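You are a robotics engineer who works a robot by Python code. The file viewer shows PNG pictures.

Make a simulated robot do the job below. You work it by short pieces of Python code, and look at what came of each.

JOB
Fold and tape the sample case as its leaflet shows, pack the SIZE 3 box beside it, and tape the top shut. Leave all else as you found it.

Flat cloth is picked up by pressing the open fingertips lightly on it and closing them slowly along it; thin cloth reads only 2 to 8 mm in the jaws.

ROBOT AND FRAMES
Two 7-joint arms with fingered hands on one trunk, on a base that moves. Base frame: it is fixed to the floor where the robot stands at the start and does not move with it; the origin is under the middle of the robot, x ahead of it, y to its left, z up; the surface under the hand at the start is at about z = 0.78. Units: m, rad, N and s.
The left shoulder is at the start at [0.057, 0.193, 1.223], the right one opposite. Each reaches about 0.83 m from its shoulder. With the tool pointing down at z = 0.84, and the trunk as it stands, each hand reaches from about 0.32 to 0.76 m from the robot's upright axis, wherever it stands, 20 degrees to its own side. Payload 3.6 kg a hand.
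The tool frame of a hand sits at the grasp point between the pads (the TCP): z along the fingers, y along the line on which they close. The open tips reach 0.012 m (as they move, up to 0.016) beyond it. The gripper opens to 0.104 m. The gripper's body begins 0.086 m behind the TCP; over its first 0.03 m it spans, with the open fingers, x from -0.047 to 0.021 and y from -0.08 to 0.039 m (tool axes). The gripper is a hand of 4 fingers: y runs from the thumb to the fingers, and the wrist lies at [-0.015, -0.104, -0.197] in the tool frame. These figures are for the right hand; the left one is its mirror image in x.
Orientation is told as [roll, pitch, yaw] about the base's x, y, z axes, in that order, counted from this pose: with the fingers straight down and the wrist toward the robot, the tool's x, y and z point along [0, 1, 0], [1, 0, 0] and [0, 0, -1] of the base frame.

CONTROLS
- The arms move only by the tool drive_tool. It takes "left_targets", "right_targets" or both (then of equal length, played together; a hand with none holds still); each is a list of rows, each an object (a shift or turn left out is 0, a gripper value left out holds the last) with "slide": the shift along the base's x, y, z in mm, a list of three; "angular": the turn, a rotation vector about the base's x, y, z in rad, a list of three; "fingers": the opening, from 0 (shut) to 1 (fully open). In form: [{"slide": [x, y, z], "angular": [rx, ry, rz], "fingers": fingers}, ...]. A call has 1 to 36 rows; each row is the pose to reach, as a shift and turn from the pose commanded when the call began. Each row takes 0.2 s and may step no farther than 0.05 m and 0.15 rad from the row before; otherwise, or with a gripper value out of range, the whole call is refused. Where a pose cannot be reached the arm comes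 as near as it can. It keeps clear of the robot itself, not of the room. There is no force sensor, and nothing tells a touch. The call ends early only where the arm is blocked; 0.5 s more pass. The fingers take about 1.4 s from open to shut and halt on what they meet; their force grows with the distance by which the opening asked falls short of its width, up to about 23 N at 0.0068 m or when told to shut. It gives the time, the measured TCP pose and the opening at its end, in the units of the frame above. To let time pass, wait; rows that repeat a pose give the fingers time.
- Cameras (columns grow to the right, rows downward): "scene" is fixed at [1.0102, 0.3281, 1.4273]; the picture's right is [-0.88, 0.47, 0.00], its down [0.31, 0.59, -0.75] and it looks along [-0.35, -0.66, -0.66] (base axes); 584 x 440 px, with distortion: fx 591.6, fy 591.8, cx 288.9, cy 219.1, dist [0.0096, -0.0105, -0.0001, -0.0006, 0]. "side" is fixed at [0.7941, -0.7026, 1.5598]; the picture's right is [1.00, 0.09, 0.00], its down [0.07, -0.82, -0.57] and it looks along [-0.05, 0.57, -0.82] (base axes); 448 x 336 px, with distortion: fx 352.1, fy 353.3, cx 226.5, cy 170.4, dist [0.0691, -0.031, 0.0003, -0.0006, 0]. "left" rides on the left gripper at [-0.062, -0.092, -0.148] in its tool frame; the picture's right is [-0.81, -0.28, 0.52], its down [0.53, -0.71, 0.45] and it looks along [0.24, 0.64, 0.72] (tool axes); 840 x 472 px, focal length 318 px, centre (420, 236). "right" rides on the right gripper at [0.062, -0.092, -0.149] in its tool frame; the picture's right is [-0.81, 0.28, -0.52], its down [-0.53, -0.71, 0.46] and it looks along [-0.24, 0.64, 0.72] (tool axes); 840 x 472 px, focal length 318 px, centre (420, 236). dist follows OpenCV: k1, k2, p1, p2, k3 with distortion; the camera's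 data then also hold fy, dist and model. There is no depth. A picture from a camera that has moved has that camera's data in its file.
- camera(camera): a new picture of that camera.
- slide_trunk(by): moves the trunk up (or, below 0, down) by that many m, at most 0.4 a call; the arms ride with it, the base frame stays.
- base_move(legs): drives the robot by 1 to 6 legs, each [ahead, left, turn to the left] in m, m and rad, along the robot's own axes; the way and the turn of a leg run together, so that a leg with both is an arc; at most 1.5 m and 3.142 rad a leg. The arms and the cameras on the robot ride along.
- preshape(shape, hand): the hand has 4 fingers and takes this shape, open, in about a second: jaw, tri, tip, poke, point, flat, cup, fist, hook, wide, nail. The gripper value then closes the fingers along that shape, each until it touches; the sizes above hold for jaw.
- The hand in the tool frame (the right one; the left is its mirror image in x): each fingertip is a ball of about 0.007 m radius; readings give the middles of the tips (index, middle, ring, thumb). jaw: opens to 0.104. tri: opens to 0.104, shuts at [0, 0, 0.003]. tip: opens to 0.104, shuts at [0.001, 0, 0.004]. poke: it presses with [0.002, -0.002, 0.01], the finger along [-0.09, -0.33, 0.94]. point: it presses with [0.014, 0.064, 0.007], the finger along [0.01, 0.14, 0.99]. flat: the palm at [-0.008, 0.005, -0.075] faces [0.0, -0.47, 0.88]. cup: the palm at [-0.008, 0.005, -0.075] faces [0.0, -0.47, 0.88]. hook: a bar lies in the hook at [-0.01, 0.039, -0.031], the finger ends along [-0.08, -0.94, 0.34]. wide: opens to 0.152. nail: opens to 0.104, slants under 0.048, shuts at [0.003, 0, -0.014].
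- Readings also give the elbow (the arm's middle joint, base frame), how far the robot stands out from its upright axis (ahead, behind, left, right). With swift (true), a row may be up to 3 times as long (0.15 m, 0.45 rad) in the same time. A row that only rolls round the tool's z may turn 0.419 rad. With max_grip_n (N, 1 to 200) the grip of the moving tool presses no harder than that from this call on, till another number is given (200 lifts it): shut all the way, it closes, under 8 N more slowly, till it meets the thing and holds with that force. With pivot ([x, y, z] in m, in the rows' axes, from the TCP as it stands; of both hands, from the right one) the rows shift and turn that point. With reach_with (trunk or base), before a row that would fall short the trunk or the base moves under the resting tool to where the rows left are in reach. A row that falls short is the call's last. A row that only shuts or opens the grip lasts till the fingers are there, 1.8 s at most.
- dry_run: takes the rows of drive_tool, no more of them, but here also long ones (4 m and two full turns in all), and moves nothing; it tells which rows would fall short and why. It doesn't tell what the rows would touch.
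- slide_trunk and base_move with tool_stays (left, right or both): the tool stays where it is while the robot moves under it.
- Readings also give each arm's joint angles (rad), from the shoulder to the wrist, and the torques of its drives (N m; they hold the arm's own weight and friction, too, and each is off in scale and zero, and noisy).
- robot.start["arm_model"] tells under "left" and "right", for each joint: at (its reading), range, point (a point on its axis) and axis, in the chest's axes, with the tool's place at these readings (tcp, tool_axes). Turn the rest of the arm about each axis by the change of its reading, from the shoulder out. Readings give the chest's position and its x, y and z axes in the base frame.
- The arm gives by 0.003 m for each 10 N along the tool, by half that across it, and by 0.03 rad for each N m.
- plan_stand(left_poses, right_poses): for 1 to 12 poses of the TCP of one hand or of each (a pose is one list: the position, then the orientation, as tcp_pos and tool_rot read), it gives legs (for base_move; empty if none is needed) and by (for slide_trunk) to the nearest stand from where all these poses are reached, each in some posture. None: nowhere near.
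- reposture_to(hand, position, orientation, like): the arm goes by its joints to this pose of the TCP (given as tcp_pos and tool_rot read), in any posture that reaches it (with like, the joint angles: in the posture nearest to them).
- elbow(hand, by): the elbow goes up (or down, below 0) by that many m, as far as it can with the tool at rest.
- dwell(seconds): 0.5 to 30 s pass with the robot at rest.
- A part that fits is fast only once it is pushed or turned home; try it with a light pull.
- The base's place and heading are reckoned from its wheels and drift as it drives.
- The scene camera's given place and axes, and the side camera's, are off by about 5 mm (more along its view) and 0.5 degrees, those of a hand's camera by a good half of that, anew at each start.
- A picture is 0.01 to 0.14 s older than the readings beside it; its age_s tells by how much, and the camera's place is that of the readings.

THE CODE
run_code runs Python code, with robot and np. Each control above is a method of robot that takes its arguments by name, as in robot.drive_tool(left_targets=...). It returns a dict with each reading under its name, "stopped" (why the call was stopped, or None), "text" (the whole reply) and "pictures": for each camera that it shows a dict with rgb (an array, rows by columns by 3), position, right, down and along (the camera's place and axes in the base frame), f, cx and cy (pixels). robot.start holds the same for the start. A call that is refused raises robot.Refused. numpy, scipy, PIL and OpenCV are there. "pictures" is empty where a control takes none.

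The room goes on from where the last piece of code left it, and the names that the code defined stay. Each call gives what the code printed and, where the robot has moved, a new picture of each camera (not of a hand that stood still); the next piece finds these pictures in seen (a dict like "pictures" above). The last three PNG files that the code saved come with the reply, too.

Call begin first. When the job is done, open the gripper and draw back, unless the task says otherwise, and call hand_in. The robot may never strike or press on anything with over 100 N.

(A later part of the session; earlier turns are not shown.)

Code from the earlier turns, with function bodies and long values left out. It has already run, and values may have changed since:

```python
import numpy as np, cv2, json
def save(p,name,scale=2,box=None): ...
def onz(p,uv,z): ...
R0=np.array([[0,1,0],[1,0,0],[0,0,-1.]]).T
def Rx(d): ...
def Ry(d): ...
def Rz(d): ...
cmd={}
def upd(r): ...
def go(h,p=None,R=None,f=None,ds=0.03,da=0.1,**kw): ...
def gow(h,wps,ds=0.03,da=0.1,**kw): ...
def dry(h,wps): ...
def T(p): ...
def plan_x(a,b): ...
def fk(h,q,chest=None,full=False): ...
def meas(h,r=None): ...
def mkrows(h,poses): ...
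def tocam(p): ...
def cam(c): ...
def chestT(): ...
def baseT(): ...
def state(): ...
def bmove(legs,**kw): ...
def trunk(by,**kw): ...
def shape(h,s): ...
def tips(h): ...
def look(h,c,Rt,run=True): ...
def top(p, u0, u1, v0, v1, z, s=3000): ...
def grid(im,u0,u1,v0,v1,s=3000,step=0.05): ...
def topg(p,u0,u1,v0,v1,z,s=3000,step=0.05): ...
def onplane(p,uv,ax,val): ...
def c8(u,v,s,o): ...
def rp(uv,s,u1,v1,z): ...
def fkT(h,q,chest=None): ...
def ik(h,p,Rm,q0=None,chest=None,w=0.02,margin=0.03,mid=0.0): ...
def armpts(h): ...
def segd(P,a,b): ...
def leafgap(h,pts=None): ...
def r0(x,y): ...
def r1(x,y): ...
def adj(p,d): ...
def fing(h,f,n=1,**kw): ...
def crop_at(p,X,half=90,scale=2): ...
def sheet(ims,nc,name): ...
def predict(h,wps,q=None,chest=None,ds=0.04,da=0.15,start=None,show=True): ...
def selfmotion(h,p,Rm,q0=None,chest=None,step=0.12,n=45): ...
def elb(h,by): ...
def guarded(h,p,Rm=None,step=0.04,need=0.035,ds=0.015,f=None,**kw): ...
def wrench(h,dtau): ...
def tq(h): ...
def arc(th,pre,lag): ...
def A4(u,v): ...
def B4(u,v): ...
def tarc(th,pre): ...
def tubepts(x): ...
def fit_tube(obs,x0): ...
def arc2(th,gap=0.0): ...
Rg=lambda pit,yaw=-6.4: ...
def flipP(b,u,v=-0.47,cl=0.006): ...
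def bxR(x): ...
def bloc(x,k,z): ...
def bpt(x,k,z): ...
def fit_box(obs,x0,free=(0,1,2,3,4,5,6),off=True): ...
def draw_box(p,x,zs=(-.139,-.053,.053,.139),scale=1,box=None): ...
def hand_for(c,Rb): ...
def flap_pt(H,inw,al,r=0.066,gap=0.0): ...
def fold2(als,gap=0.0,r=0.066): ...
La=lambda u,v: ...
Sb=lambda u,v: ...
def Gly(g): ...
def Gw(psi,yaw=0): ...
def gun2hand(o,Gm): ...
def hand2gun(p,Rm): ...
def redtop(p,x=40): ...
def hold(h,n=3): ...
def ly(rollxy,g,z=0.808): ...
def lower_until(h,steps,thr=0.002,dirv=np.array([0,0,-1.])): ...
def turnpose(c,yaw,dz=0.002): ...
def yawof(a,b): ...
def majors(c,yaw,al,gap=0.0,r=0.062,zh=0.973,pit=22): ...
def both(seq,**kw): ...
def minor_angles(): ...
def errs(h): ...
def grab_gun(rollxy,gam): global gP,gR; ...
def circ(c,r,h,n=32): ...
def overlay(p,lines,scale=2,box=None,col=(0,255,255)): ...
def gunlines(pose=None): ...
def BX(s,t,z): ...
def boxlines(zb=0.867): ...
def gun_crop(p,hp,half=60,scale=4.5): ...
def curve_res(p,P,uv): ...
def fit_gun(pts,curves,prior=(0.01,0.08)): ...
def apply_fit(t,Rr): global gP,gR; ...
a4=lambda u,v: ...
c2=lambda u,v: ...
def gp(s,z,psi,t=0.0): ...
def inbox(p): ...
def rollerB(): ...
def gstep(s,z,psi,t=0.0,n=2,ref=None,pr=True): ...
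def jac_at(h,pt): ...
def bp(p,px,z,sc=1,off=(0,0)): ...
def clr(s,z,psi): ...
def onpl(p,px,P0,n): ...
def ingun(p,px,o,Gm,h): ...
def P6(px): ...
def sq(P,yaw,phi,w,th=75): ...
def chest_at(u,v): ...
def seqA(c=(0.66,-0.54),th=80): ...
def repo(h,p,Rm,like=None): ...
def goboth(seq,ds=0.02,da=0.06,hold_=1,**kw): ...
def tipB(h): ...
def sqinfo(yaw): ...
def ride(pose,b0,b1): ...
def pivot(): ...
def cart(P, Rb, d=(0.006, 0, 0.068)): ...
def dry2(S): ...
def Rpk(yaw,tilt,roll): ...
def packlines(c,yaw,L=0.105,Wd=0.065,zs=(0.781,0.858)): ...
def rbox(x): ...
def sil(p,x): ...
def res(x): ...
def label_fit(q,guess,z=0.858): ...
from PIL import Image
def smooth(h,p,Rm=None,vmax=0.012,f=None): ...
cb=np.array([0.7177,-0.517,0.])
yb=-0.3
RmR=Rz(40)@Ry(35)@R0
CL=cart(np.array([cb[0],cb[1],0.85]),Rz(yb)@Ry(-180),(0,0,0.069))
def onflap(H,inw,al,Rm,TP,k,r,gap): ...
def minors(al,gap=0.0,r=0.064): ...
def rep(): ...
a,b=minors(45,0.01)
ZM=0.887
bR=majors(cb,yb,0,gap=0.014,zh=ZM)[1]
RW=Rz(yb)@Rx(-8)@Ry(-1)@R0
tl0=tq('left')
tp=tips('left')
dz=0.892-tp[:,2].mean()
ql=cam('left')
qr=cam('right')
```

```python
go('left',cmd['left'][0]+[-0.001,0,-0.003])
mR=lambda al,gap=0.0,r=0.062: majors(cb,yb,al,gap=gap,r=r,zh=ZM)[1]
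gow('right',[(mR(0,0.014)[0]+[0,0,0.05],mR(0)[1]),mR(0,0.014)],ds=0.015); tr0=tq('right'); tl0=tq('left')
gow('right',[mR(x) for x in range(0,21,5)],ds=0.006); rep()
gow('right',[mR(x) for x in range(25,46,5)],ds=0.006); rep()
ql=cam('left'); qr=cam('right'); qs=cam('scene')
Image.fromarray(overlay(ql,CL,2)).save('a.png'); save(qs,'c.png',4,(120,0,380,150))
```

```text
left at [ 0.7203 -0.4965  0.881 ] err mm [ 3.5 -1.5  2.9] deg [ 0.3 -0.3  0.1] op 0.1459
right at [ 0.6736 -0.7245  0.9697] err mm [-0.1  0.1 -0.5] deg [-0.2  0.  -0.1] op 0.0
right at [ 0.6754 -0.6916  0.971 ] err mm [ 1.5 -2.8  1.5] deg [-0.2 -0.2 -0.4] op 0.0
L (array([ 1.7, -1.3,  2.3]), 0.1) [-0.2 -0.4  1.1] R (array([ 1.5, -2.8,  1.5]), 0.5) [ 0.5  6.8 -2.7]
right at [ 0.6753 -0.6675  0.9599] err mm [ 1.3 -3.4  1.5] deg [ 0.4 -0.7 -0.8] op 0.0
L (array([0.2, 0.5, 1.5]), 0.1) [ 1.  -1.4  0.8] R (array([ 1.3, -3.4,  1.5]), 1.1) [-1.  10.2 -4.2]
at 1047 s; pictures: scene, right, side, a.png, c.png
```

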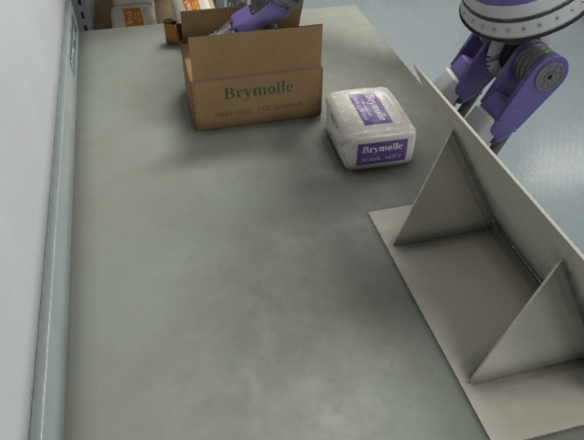

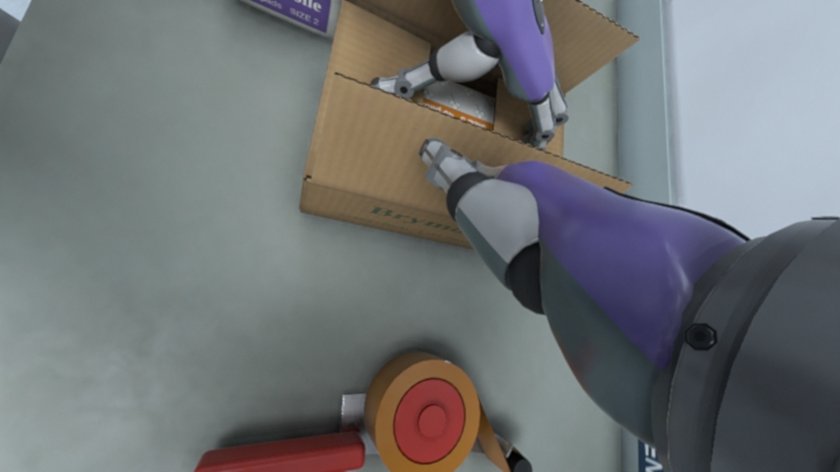

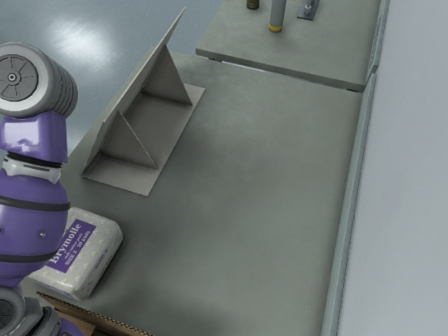

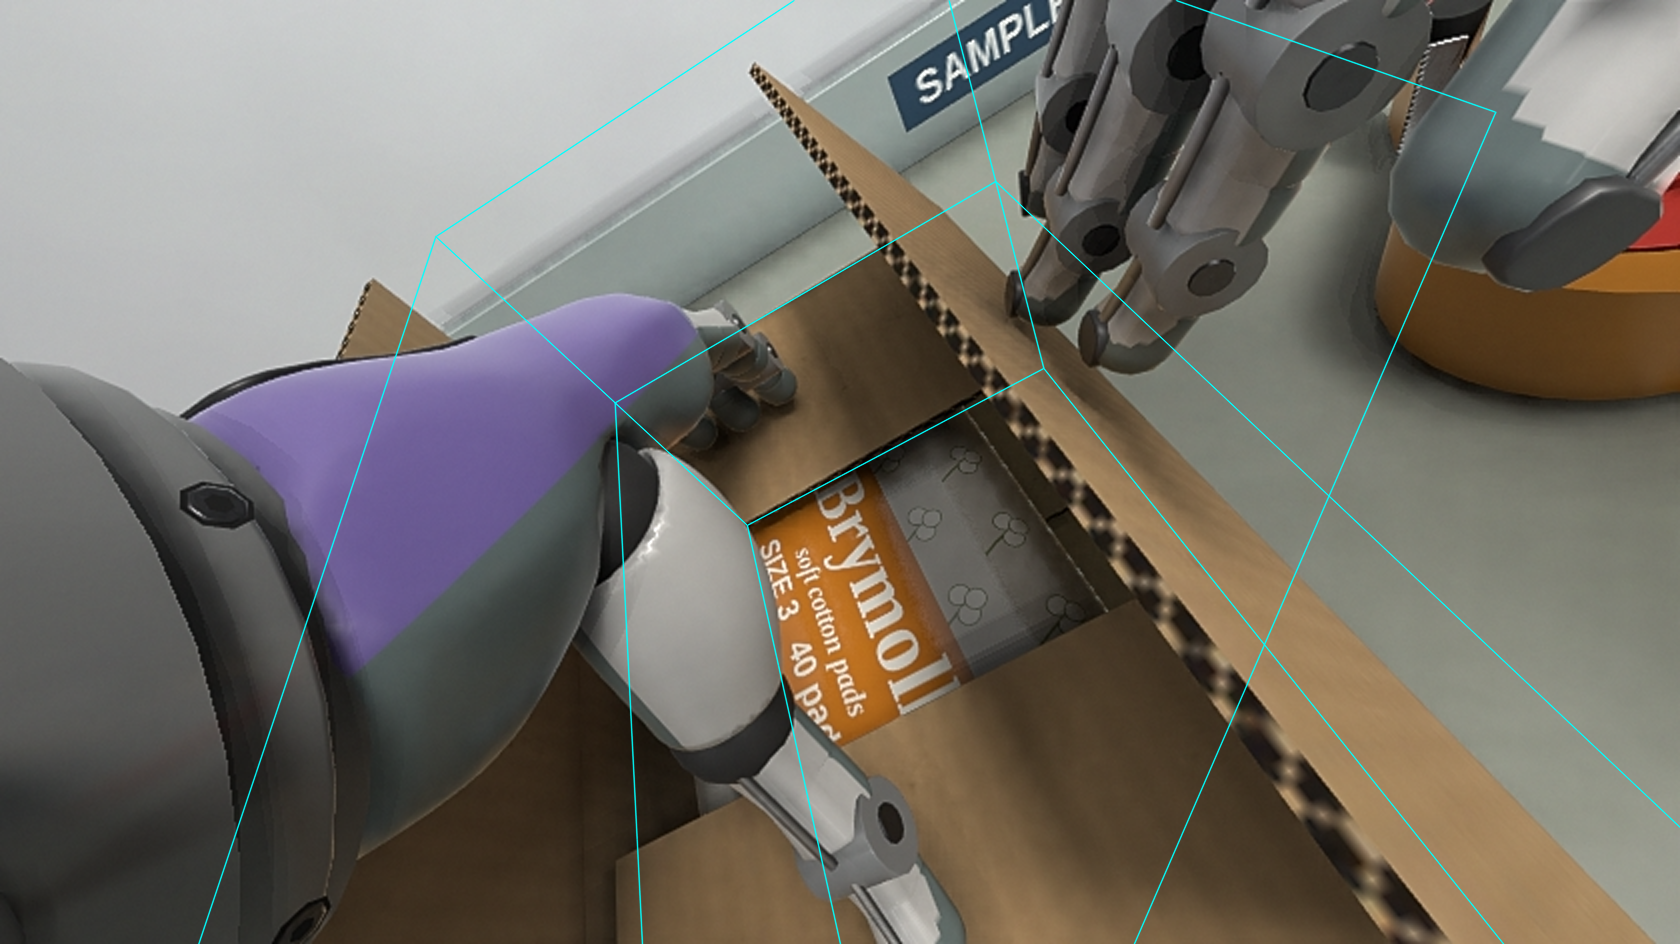

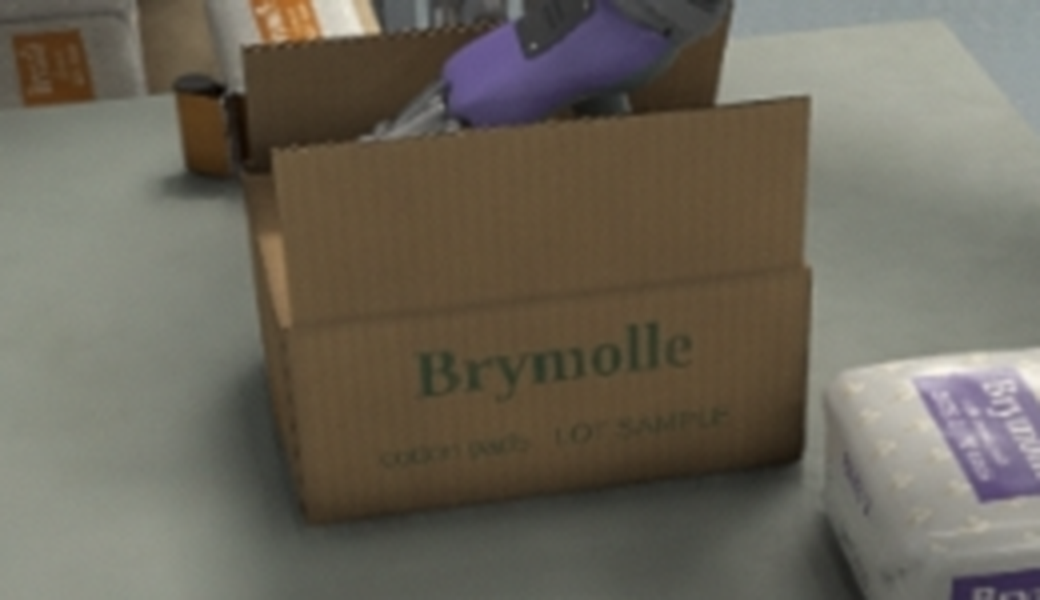

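```python
qs0=qs
go('right',cmd['right'][0]+[0,-0.045,0.01],ds=0.01)
go('left',cmd['left'][0]+[0,0,0.035],ds=0.01)
go('left',cmd['left'][0]+[0,0.02,0.02],ds=0.01)
ql=cam('left'); qr=cam('right'); qs=cam('scene')
Image.fromarray(overlay(ql,CL,2)).save('a.png'); save(qr,'b.png',2); save(qs,'c.png',4,(120,0,380,150))
```

```text
right at [ 0.6747 -0.7102  0.9695] err mm [ 0.7 -1.1  1.1] deg [-0.1 -0.2 -0. ] op 0.0
left at [ 0.7167 -0.4942  0.9119] err mm [-0.1  0.8 -1.2] deg [-0.1  0.  -0. ] op 0.1436
left at [ 0.7162 -0.4747  0.9319] err mm [-0.6  0.3 -1.2] deg [-0.1  0.  -0. ] op 0.1441
at 1051 s; pictures: scene, right, left, side, a.png, b.png, c.png
```

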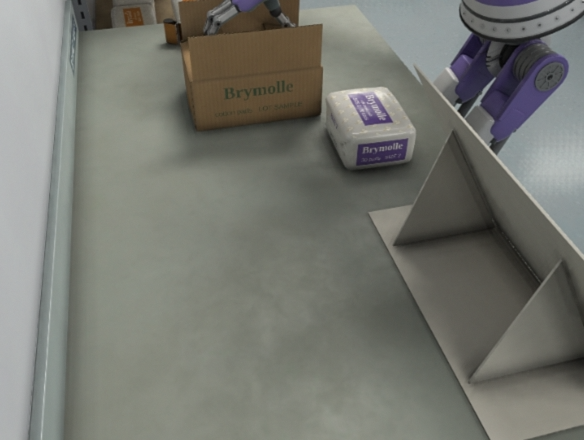

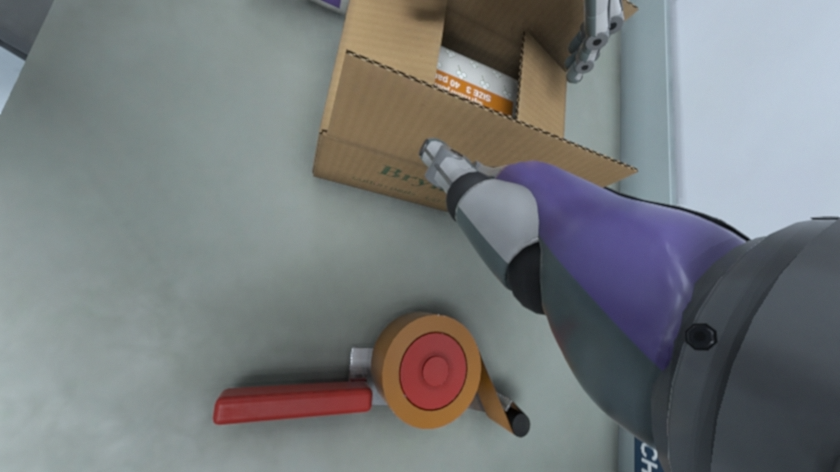

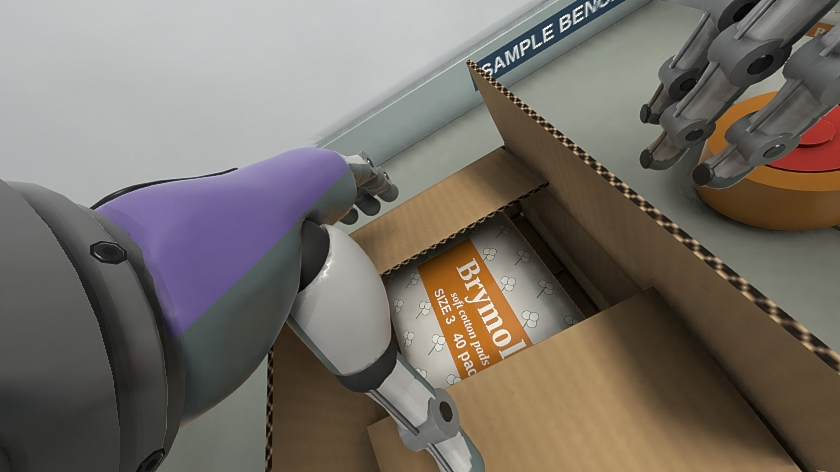

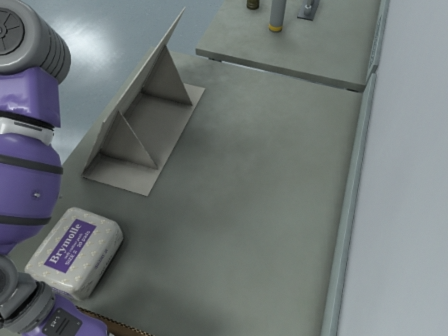

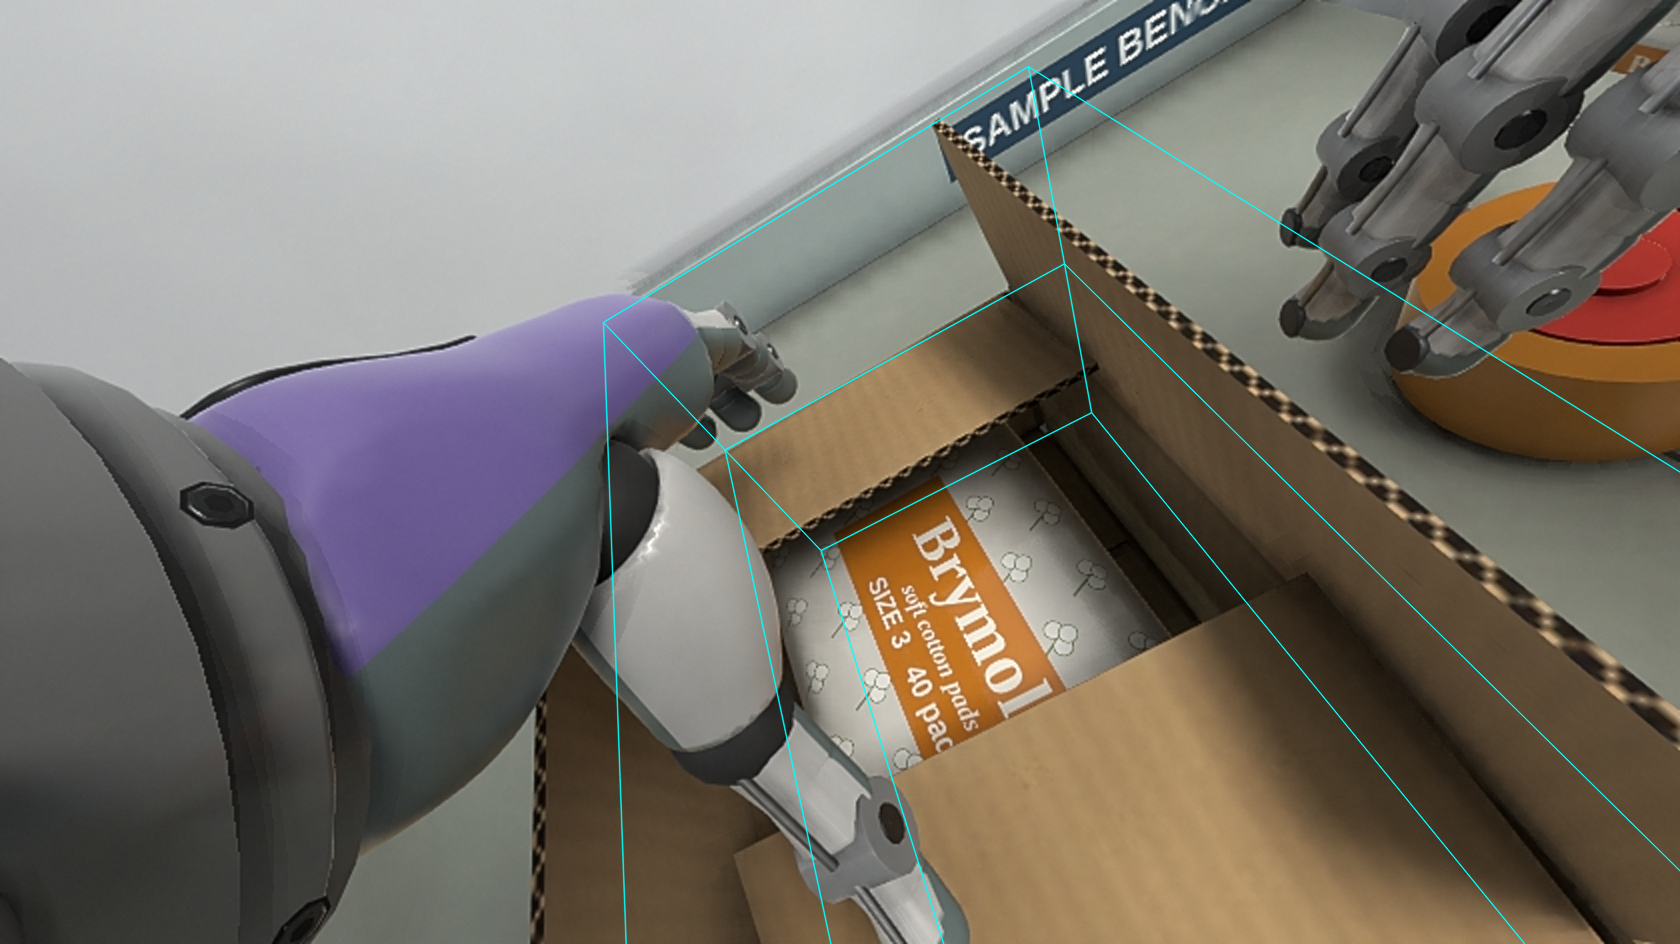

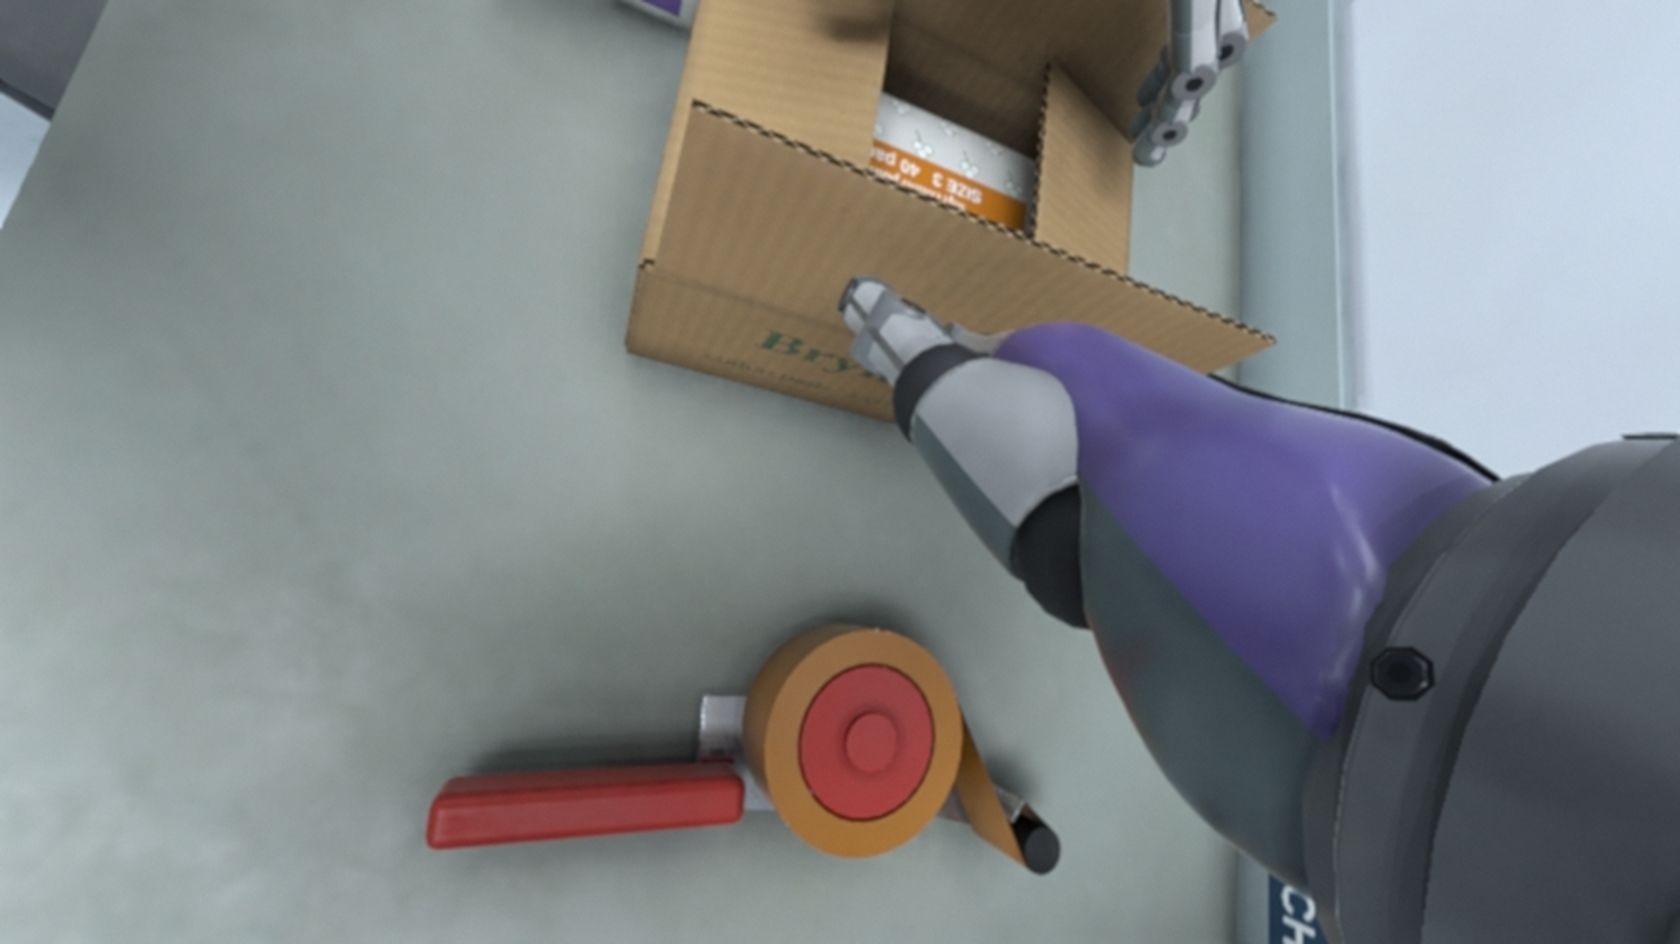

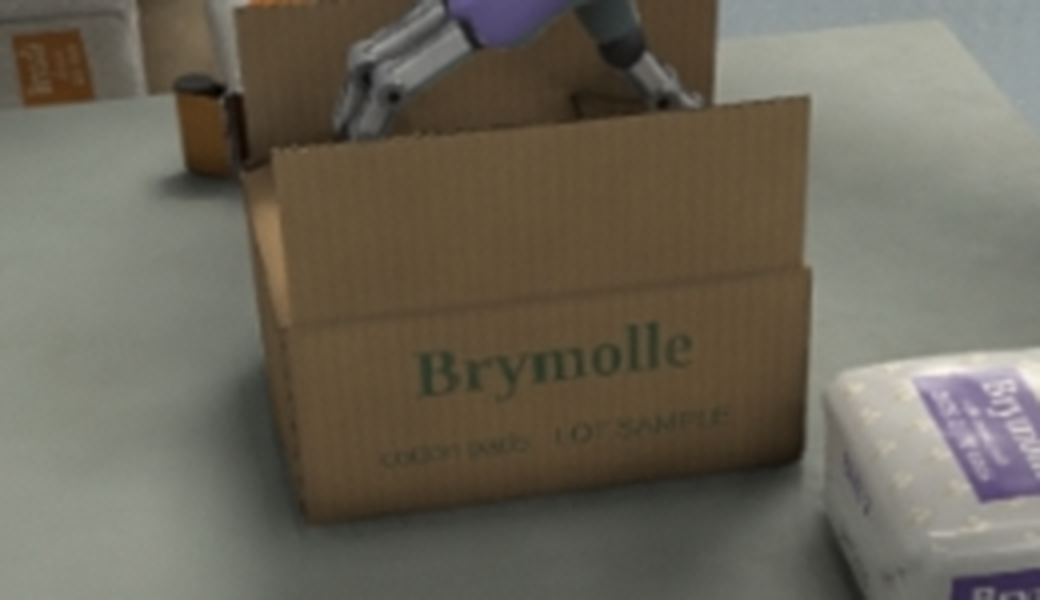

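```python
def sc(px,z): return onz(qs,(np.array(px)+.5)/4-.5+[120,0],z)
A0,B0,A1,B1=sc((298,496),0.781),sc((790,449),0.781),sc((308,522),0.781),sc((803,459),0.781)
print(A0.round(4),B0.round(4),(A1-A0).round(4),(B1-B0).round(4))
A0,B0,A1,B1=sc((272,302),0.887),sc((800,258),0.887),sc((283,328),0.887),sc((812,268),0.887)
print(A0.round(4),B0.round(4),(A1-A0).round(4),(B1-B0).round(4))
print(onz(ql,(np.array((1008,292))+.5)/2-.5,0.887).round(4),[onz(ql,(np.array(p)+.5)/2-.5,0.975).round(4) for p in[(938,124),(1676,728),(542,700),(538,940)]])
print(onz(qr,(np.array((628,350))+.5)/2-.5,0.781).round(4),onz(qr,(np.array((890,420))+.5)/2-.5,0.781).round(4))
```

```text
[ 0.8463 -0.4459  0.781 ] [ 0.595  -0.4354  0.781 ] [-0.0023  0.0245  0.    ] [-0.004   0.0107  0.    ]
[ 0.8473 -0.4471  0.887 ] [ 0.5936 -0.4362  0.887 ] [-0.0025  0.0259  0.    ] [-0.003   0.0111  0.    ]
[ 0.8479 -0.5799  0.887 ] [array([ 0.8422, -0.5705,  0.975 ]), array([ 0.6233, -0.5773,  0.975 ]), array([ 0.7018, -0.4079,  0.975 ]), array([ 0.6536, -0.4093,  0.975 ])]
[ 0.6004 -0.5902  0.781 ] [ 0.7656 -0.584   0.781 ]
at 1051 s; pictures: none, as the robot has not moved
```

```python
cb=np.array([0.7165,-0.4985,0]); yb=2.0; RW=Rz(yb)@Rx(-8)@Ry(-1)@R0
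fing('left',0.82,n=2)
go('left',BX(-0.001,0.024,0.925),RW); tp=tips('left'); print((tp-cb).round(4)); tl0=tq('left'); off=cmd['left'][0][2]-tp[:,2].mean()
for z in(0.892,0.884,0.879,0.875,0.872,0.869,0.866):
    go('left',BX(-0.001,0.024,z+off),RW,ds=0.008); F=wrench('left',tq('left')-tl0); print(z,F.round(1),tips('left')[:,2].round(4))
    if F[2]<-13: break
ql=cam('left'); qr=cam('right'); qs=cam('scene')
save(ql,'a.png',2); save(qr,'b.png',3,(240,0,660,260)); save(qs,'c.png',4,(120,0,380,150))
```

```text
left at [ 0.715  -0.4747  0.9248] err mm [ 0.3 -0.2 -0.2] deg [-0.1  0.1 -0.3] op 0.1251
[[ 0.0681  0.0203  0.9302]
 [ 0.066   0.038   0.9258]
 [ 0.0673  0.0541  0.9281]
 [-0.072   0.0227  0.927 ]]
left at [ 0.7144 -0.475   0.8894] err mm [-0.3 -0.4  0.2] deg [0.  0.  0.1] op 0.1267
0.892 [ 0.3 -1.7 -4. ] [0.8948 0.8907 0.8928 0.8916]
left at [ 0.7151 -0.474   0.8824] err mm [0.5 0.5 1.2] deg [0.  0.  0.1] op 0.126
0.884 [-0.8  0.4 -4.1] [0.8866 0.8855 0.8858 0.8834]
left at [ 0.7165 -0.4745  0.881 ] err mm [1.8 0.  4.8] deg [0.1 0.2 0.2] op 0.124
0.879 [ -2.1  -1.6 -10.7] [0.8853 0.8825 0.8842 0.8822]
left at [ 0.7164 -0.4746  0.8808] err mm [ 1.8 -0.1  8.6] deg [0.1 0.2 0.2] op 0.1226
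0.875 [ -1.5  -3.4 -18. ] [0.8855 0.8819 0.884  0.8823]
at 1056 s; pictures: scene, left, side, a.png, b.png, c.png
```

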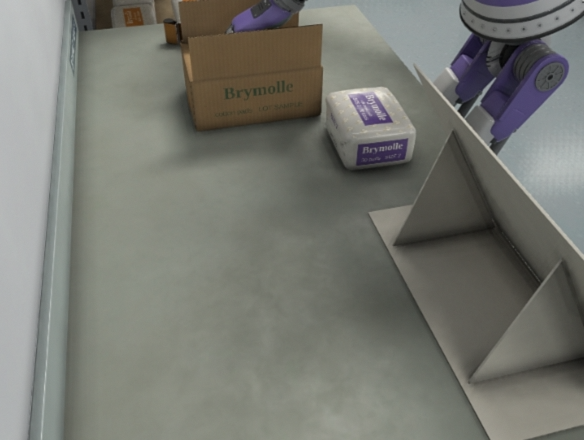

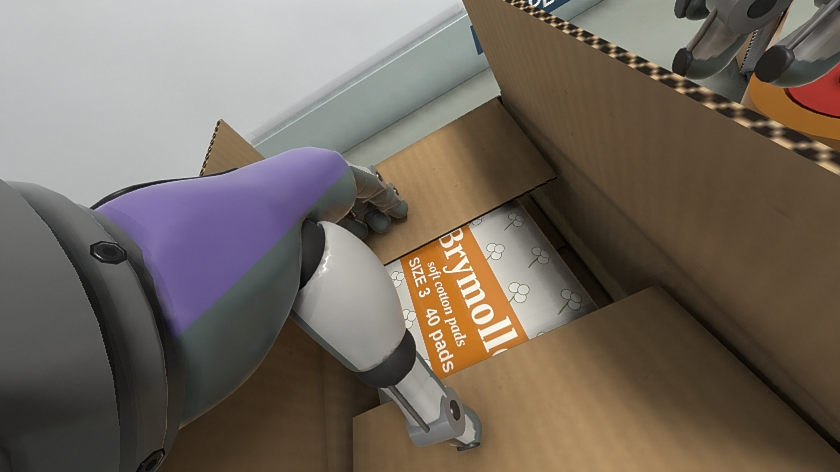

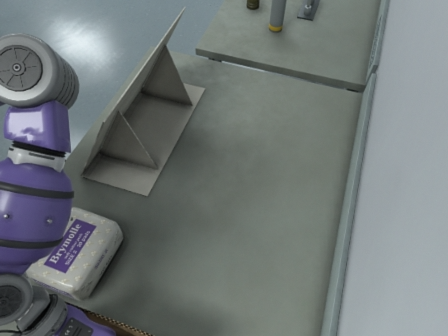

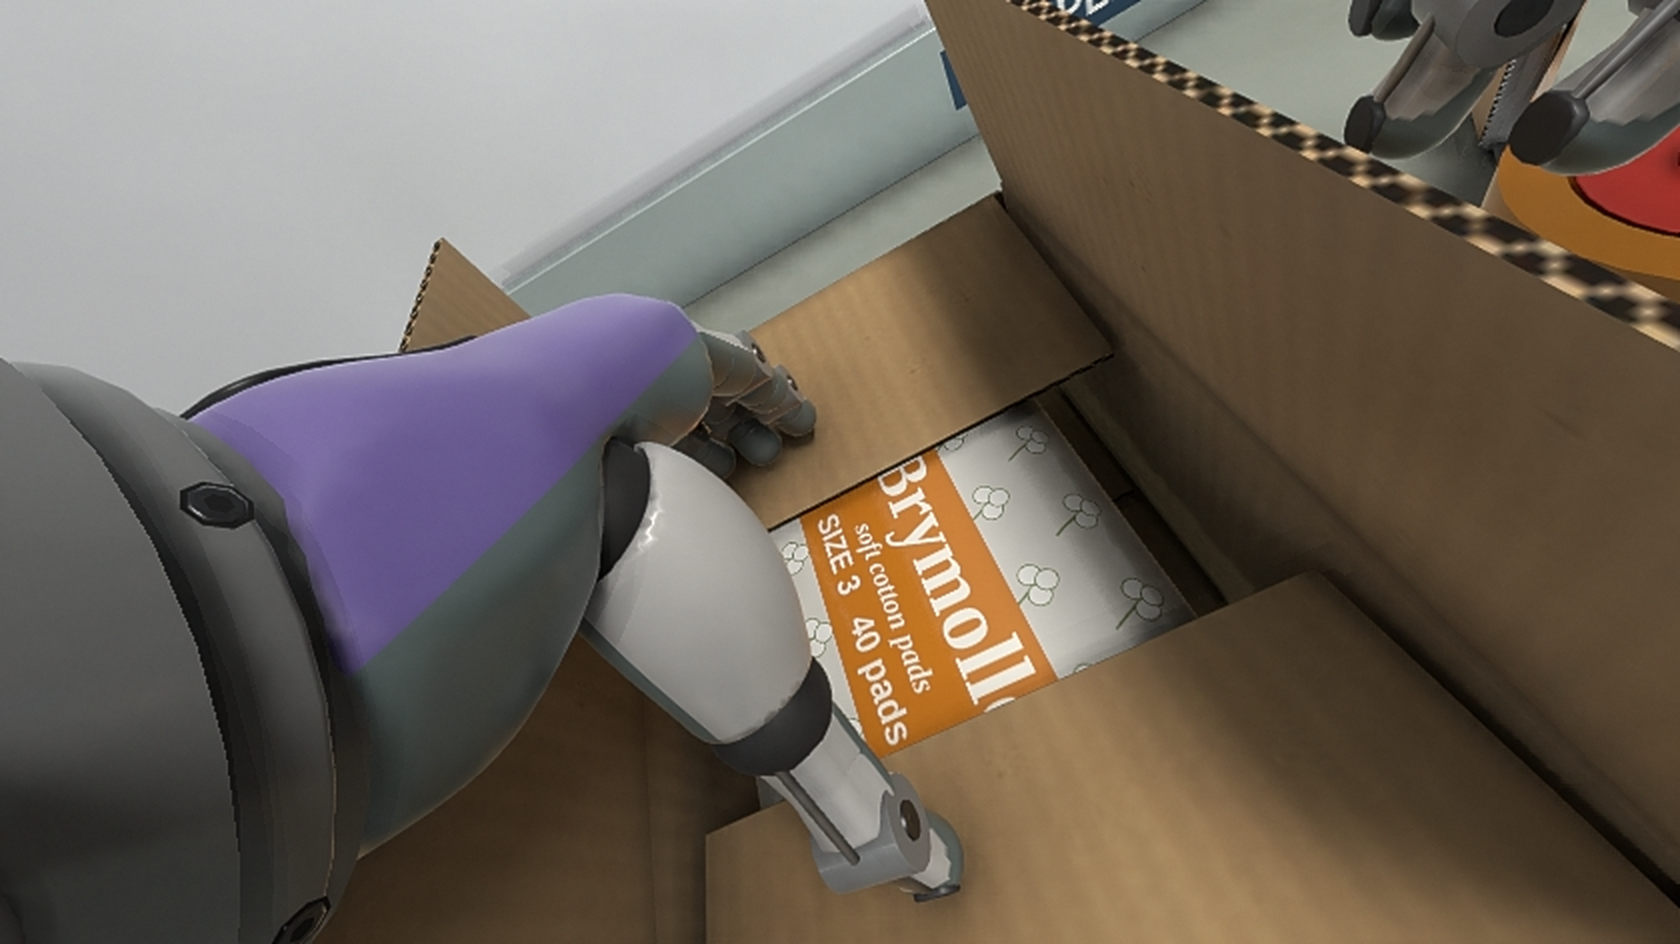

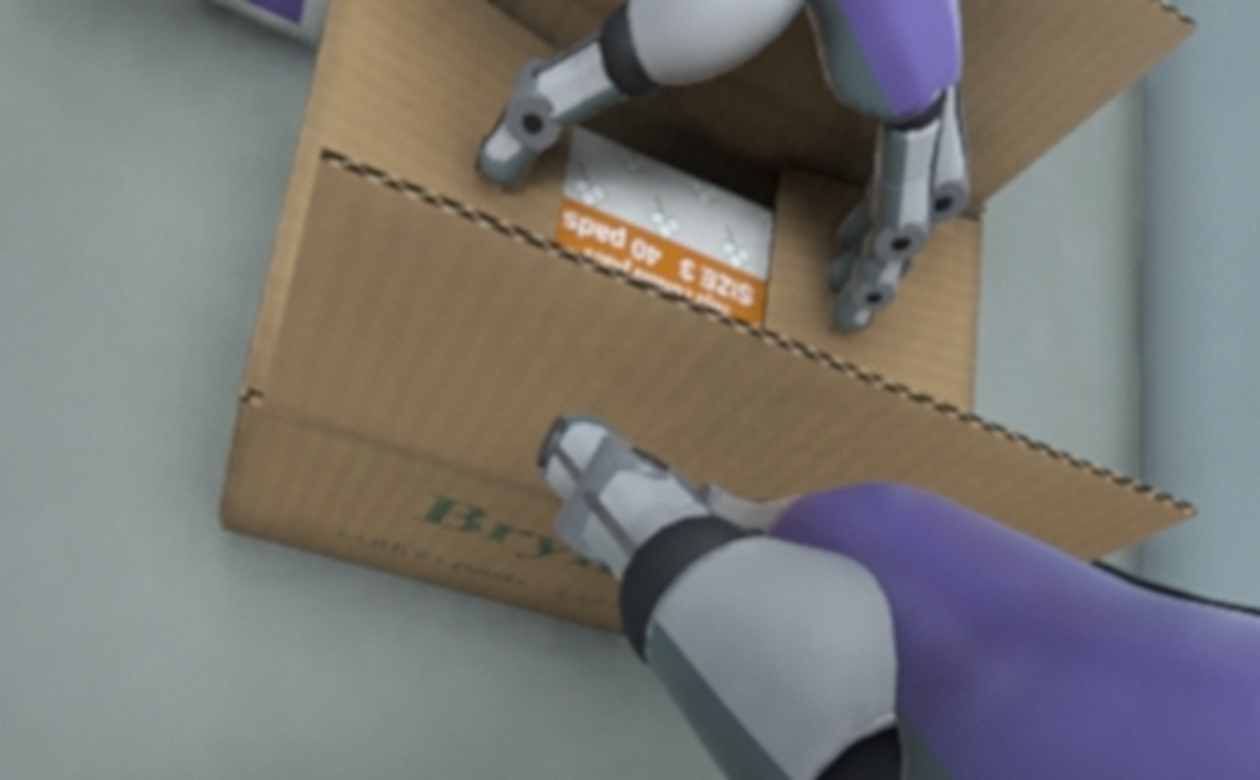

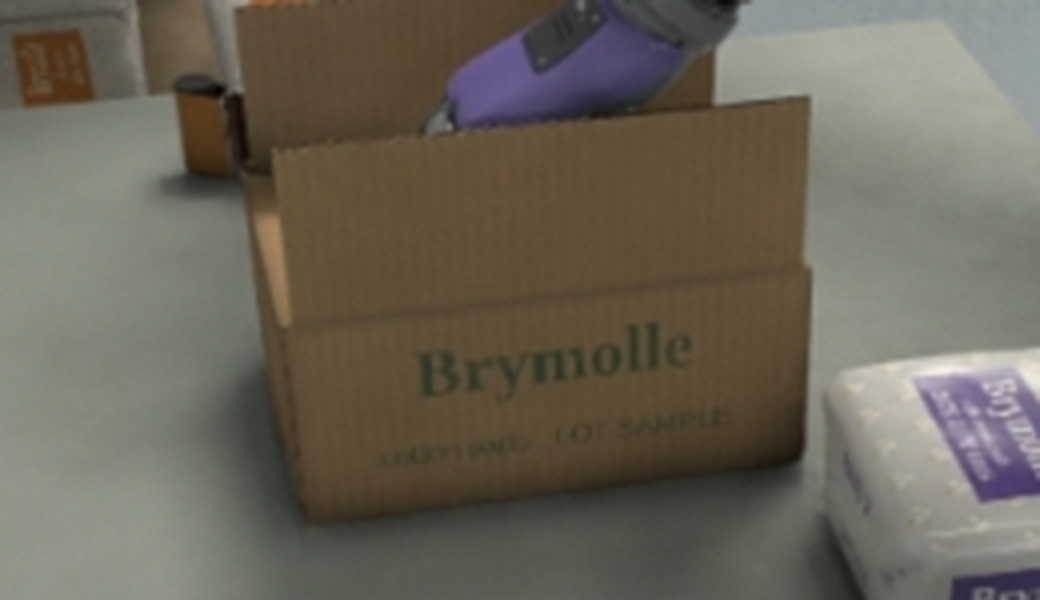

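```python
go('left',cmd['left'][0]+[0,0,0.001])
gow('right',[mR(0,0.008,0.073)],ds=0.012); tr0=tq('right'); tl0=tq('left')
rr=lambda al: np.interp(al,[0,25,60,90],[0.073,0.072,0.063,0.060])
gow('right',[mR(x,0,rr(x)) for x in range(5,31,5)],ds=0.006); rep()
gow('right',[mR(x,0,rr(x)) for x in range(35,56,5)],ds=0.006); rep()
ql=cam('left'); qr=cam('right'); qs=cam('scene')
save(ql,'a.png',2); save(qs,'c.png',4,(120,0,380,150))
```

```text
left at [ 0.7165 -0.4747  0.8808] err mm [ 1.8 -0.2  7.6] deg [0.1 0.2 0.2] op 0.1226
right at [ 0.6807 -0.7019  0.9807] err mm [ 0.  -0.2 -0.5] deg [-0.1 -0.1 -0.1] op 0.0
right at [ 0.6802 -0.6595  0.9738] err mm [ 1.1 -2.4 -0.1] deg [-0.3 -0.  -0.5] op 0.0
L (array([ 1.8, -0.5,  7.6]), 0.4) [-0.5  0.2  1.7] R (array([ 1.1, -2.4, -0.1]), 0.6) [ 1.6  9.  -2. ]
right at [ 0.68   -0.6382  0.9546] err mm [ 1.6 -1.   2.2] deg [ 0.1 -0.2 -0.3] op 0.0
L (array([ 1.7, -0.4,  7.6]), 0.4) [-0.1 -0.4  0.6] R (array([ 1.6, -1. ,  2.2]), 0.4) [-0.8  4.8 -1.8]
at 1062 s; pictures: scene, right, side, a.png, c.png
```

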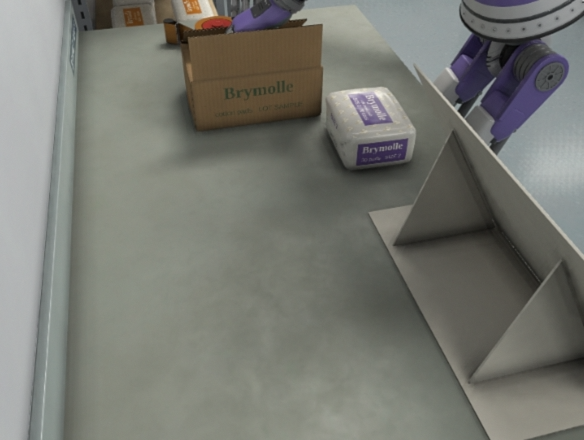

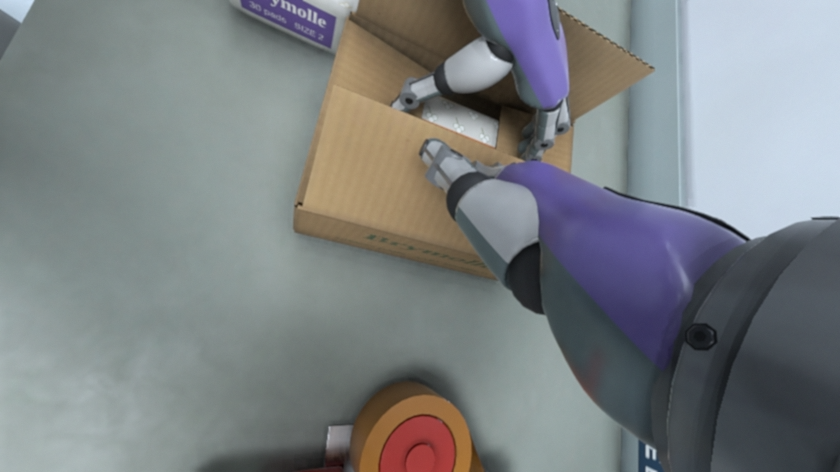

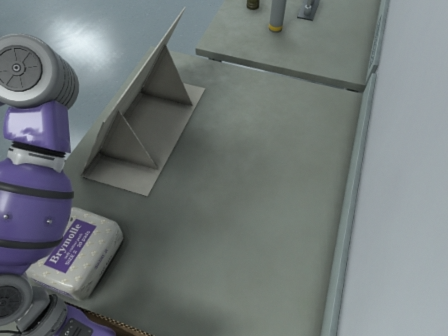

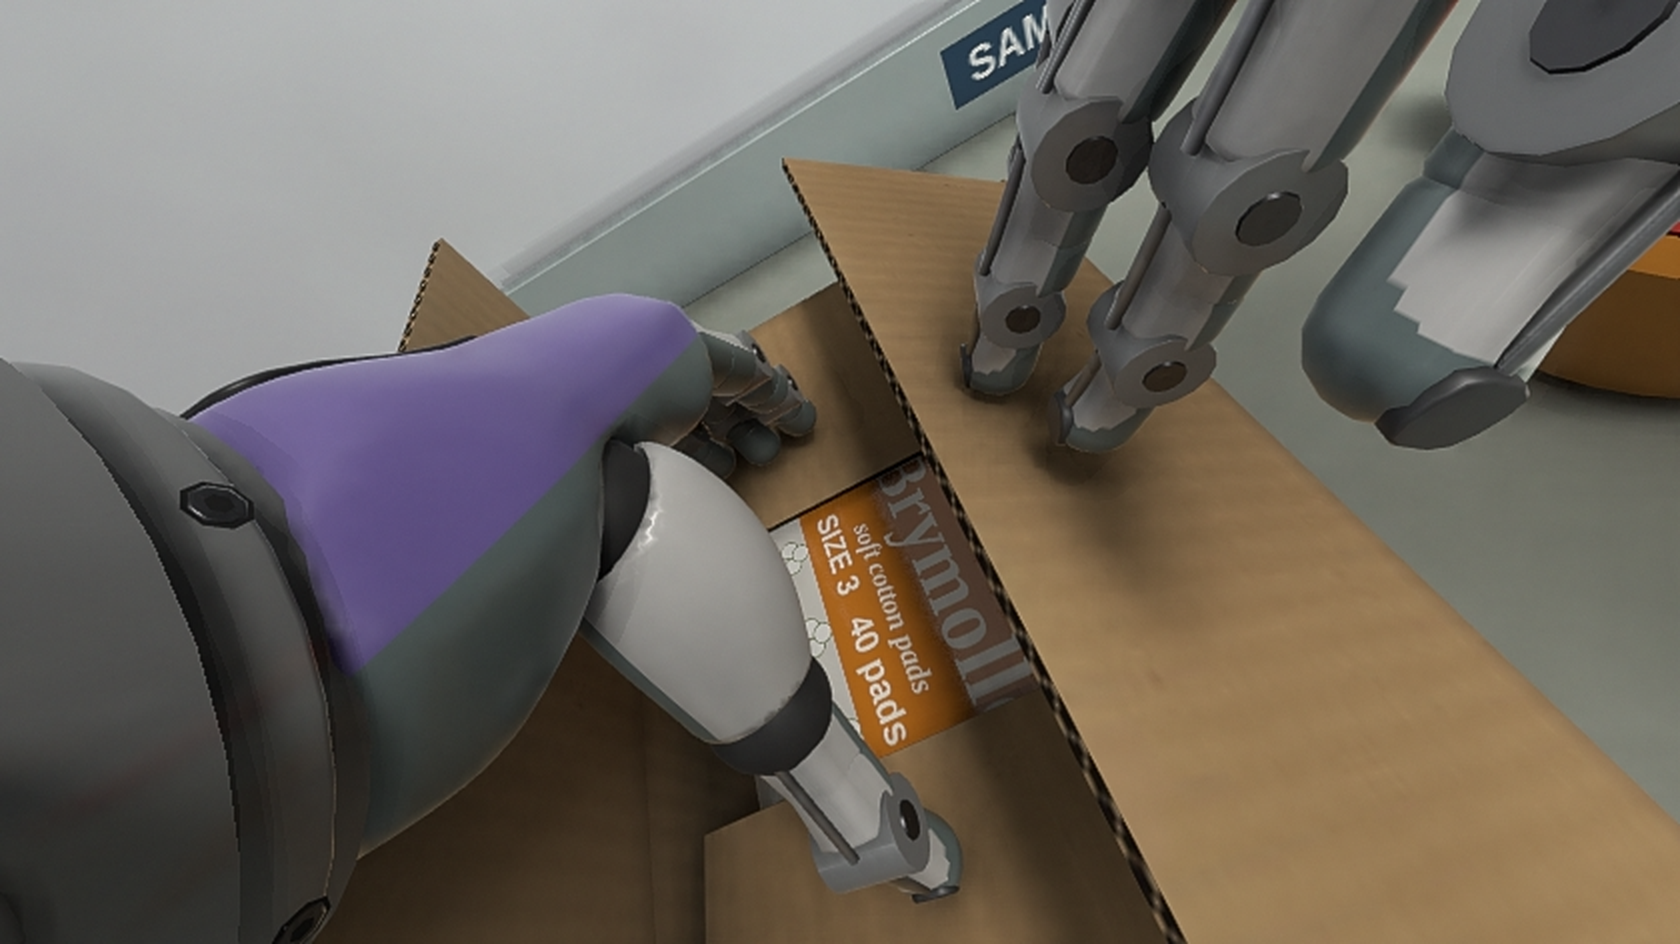

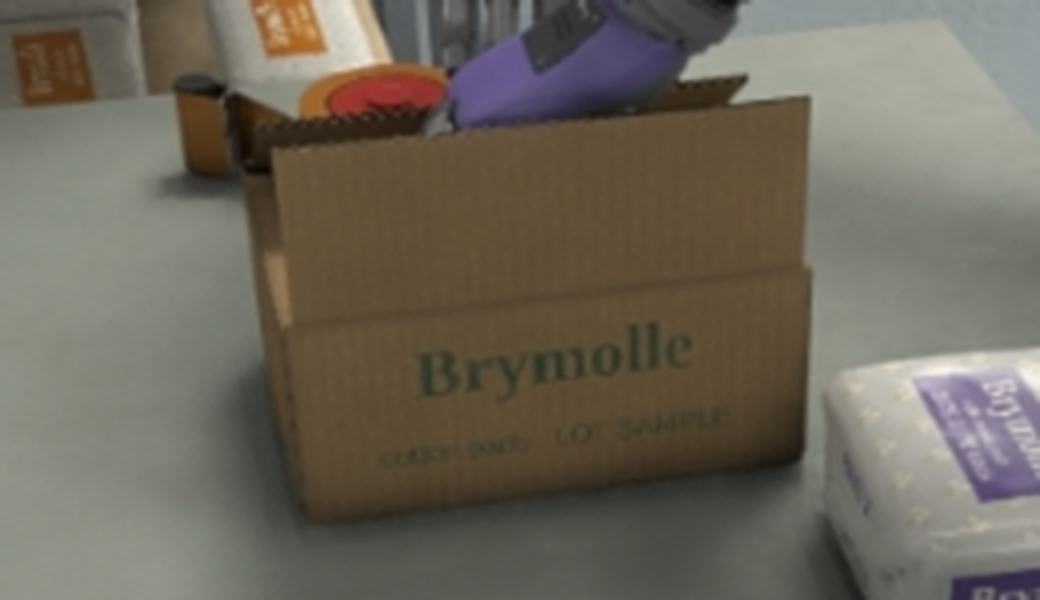

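```python
gow('right',[mR(x,0,rr(x)) for x in range(60,86,5)],ds=0.006); rep()
tr0=tq('right')
for g in(0,-0.003,-0.006,-0.009):
    gow('right',[mR(90,g,0.060)],ds=0.004); rep(); print(tips('right')[:,2])
    if errs('right')[0][2]>4.5: break
ql=cam('left'); qr=cam('right'); qs=cam('scene')
save(ql,'a.png',2); save(qr,'b.png',3,(240,0,660,300))
```

```text
right at [ 0.6793 -0.625   0.9255] err mm [1.3 0.3 3.1] deg [ 0.8 -0.5 -0.2] op 0.0
L (array([ 1.7, -0.2,  7.6]), 0.4) [-0.2  0.   0.8] R (array([1.3, 0.3, 3.1]), 1.0) [-2.7 -1.6 -3.2]
right at [ 0.6797 -0.6227  0.9213] err mm [1.7 2.  4.1] deg [ 1.  -0.7 -0.1] op 0.0
L (array([ 1.7, -0.1,  7.6]), 0.4) [ 0.  -0.2  0.1] R (array([1.7, 2. , 4.1]), 1.2) [-1.6 -4.1  0.4]
[0.9069 0.9032 0.9093 0.9451]
right at [ 0.6808 -0.6214  0.9176] err mm [2.8 3.3 3.4] deg [ 1.2 -0.7 -0.1] op 0.0
L (array([ 1.7, -0. ,  7.6]), 0.4) [-0.4  0.4  1. ] R (array([2.8, 3.3, 3.4]), 1.4) [-2.  -5.8  0.5]
[0.9049 0.899  0.906  0.9417]
right at [ 0.6804 -0.6211  0.9146] err mm [2.4 3.6 3.4] deg [ 1.1 -0.7 -0. ] op 0.0
L (array([ 1.7, -0.1,  7.6]), 0.4) [-2.2  1.7  3.1] R (array([2.4, 3.6, 3.4]), 1.3) [-1.  -2.9 -0. ]
[0.9016 0.8944 0.9027 0.9385]
right at [ 0.6805 -0.6227  0.9121] err mm [2.5 2.  3.9] deg [ 1.4 -0.8  0. ] op 0.0
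L (array([ 1.6, -0.1,  7.5]), 0.4) [-1.9  1.1  2.6] R (array([2.5, 2. , 3.9]), 1.6) [-0.9 -3.7 -1.5]
[0.8997 0.8937 0.9008 0.9364]
at 1067 s; pictures: scene, right, side, a.png, b.png
```

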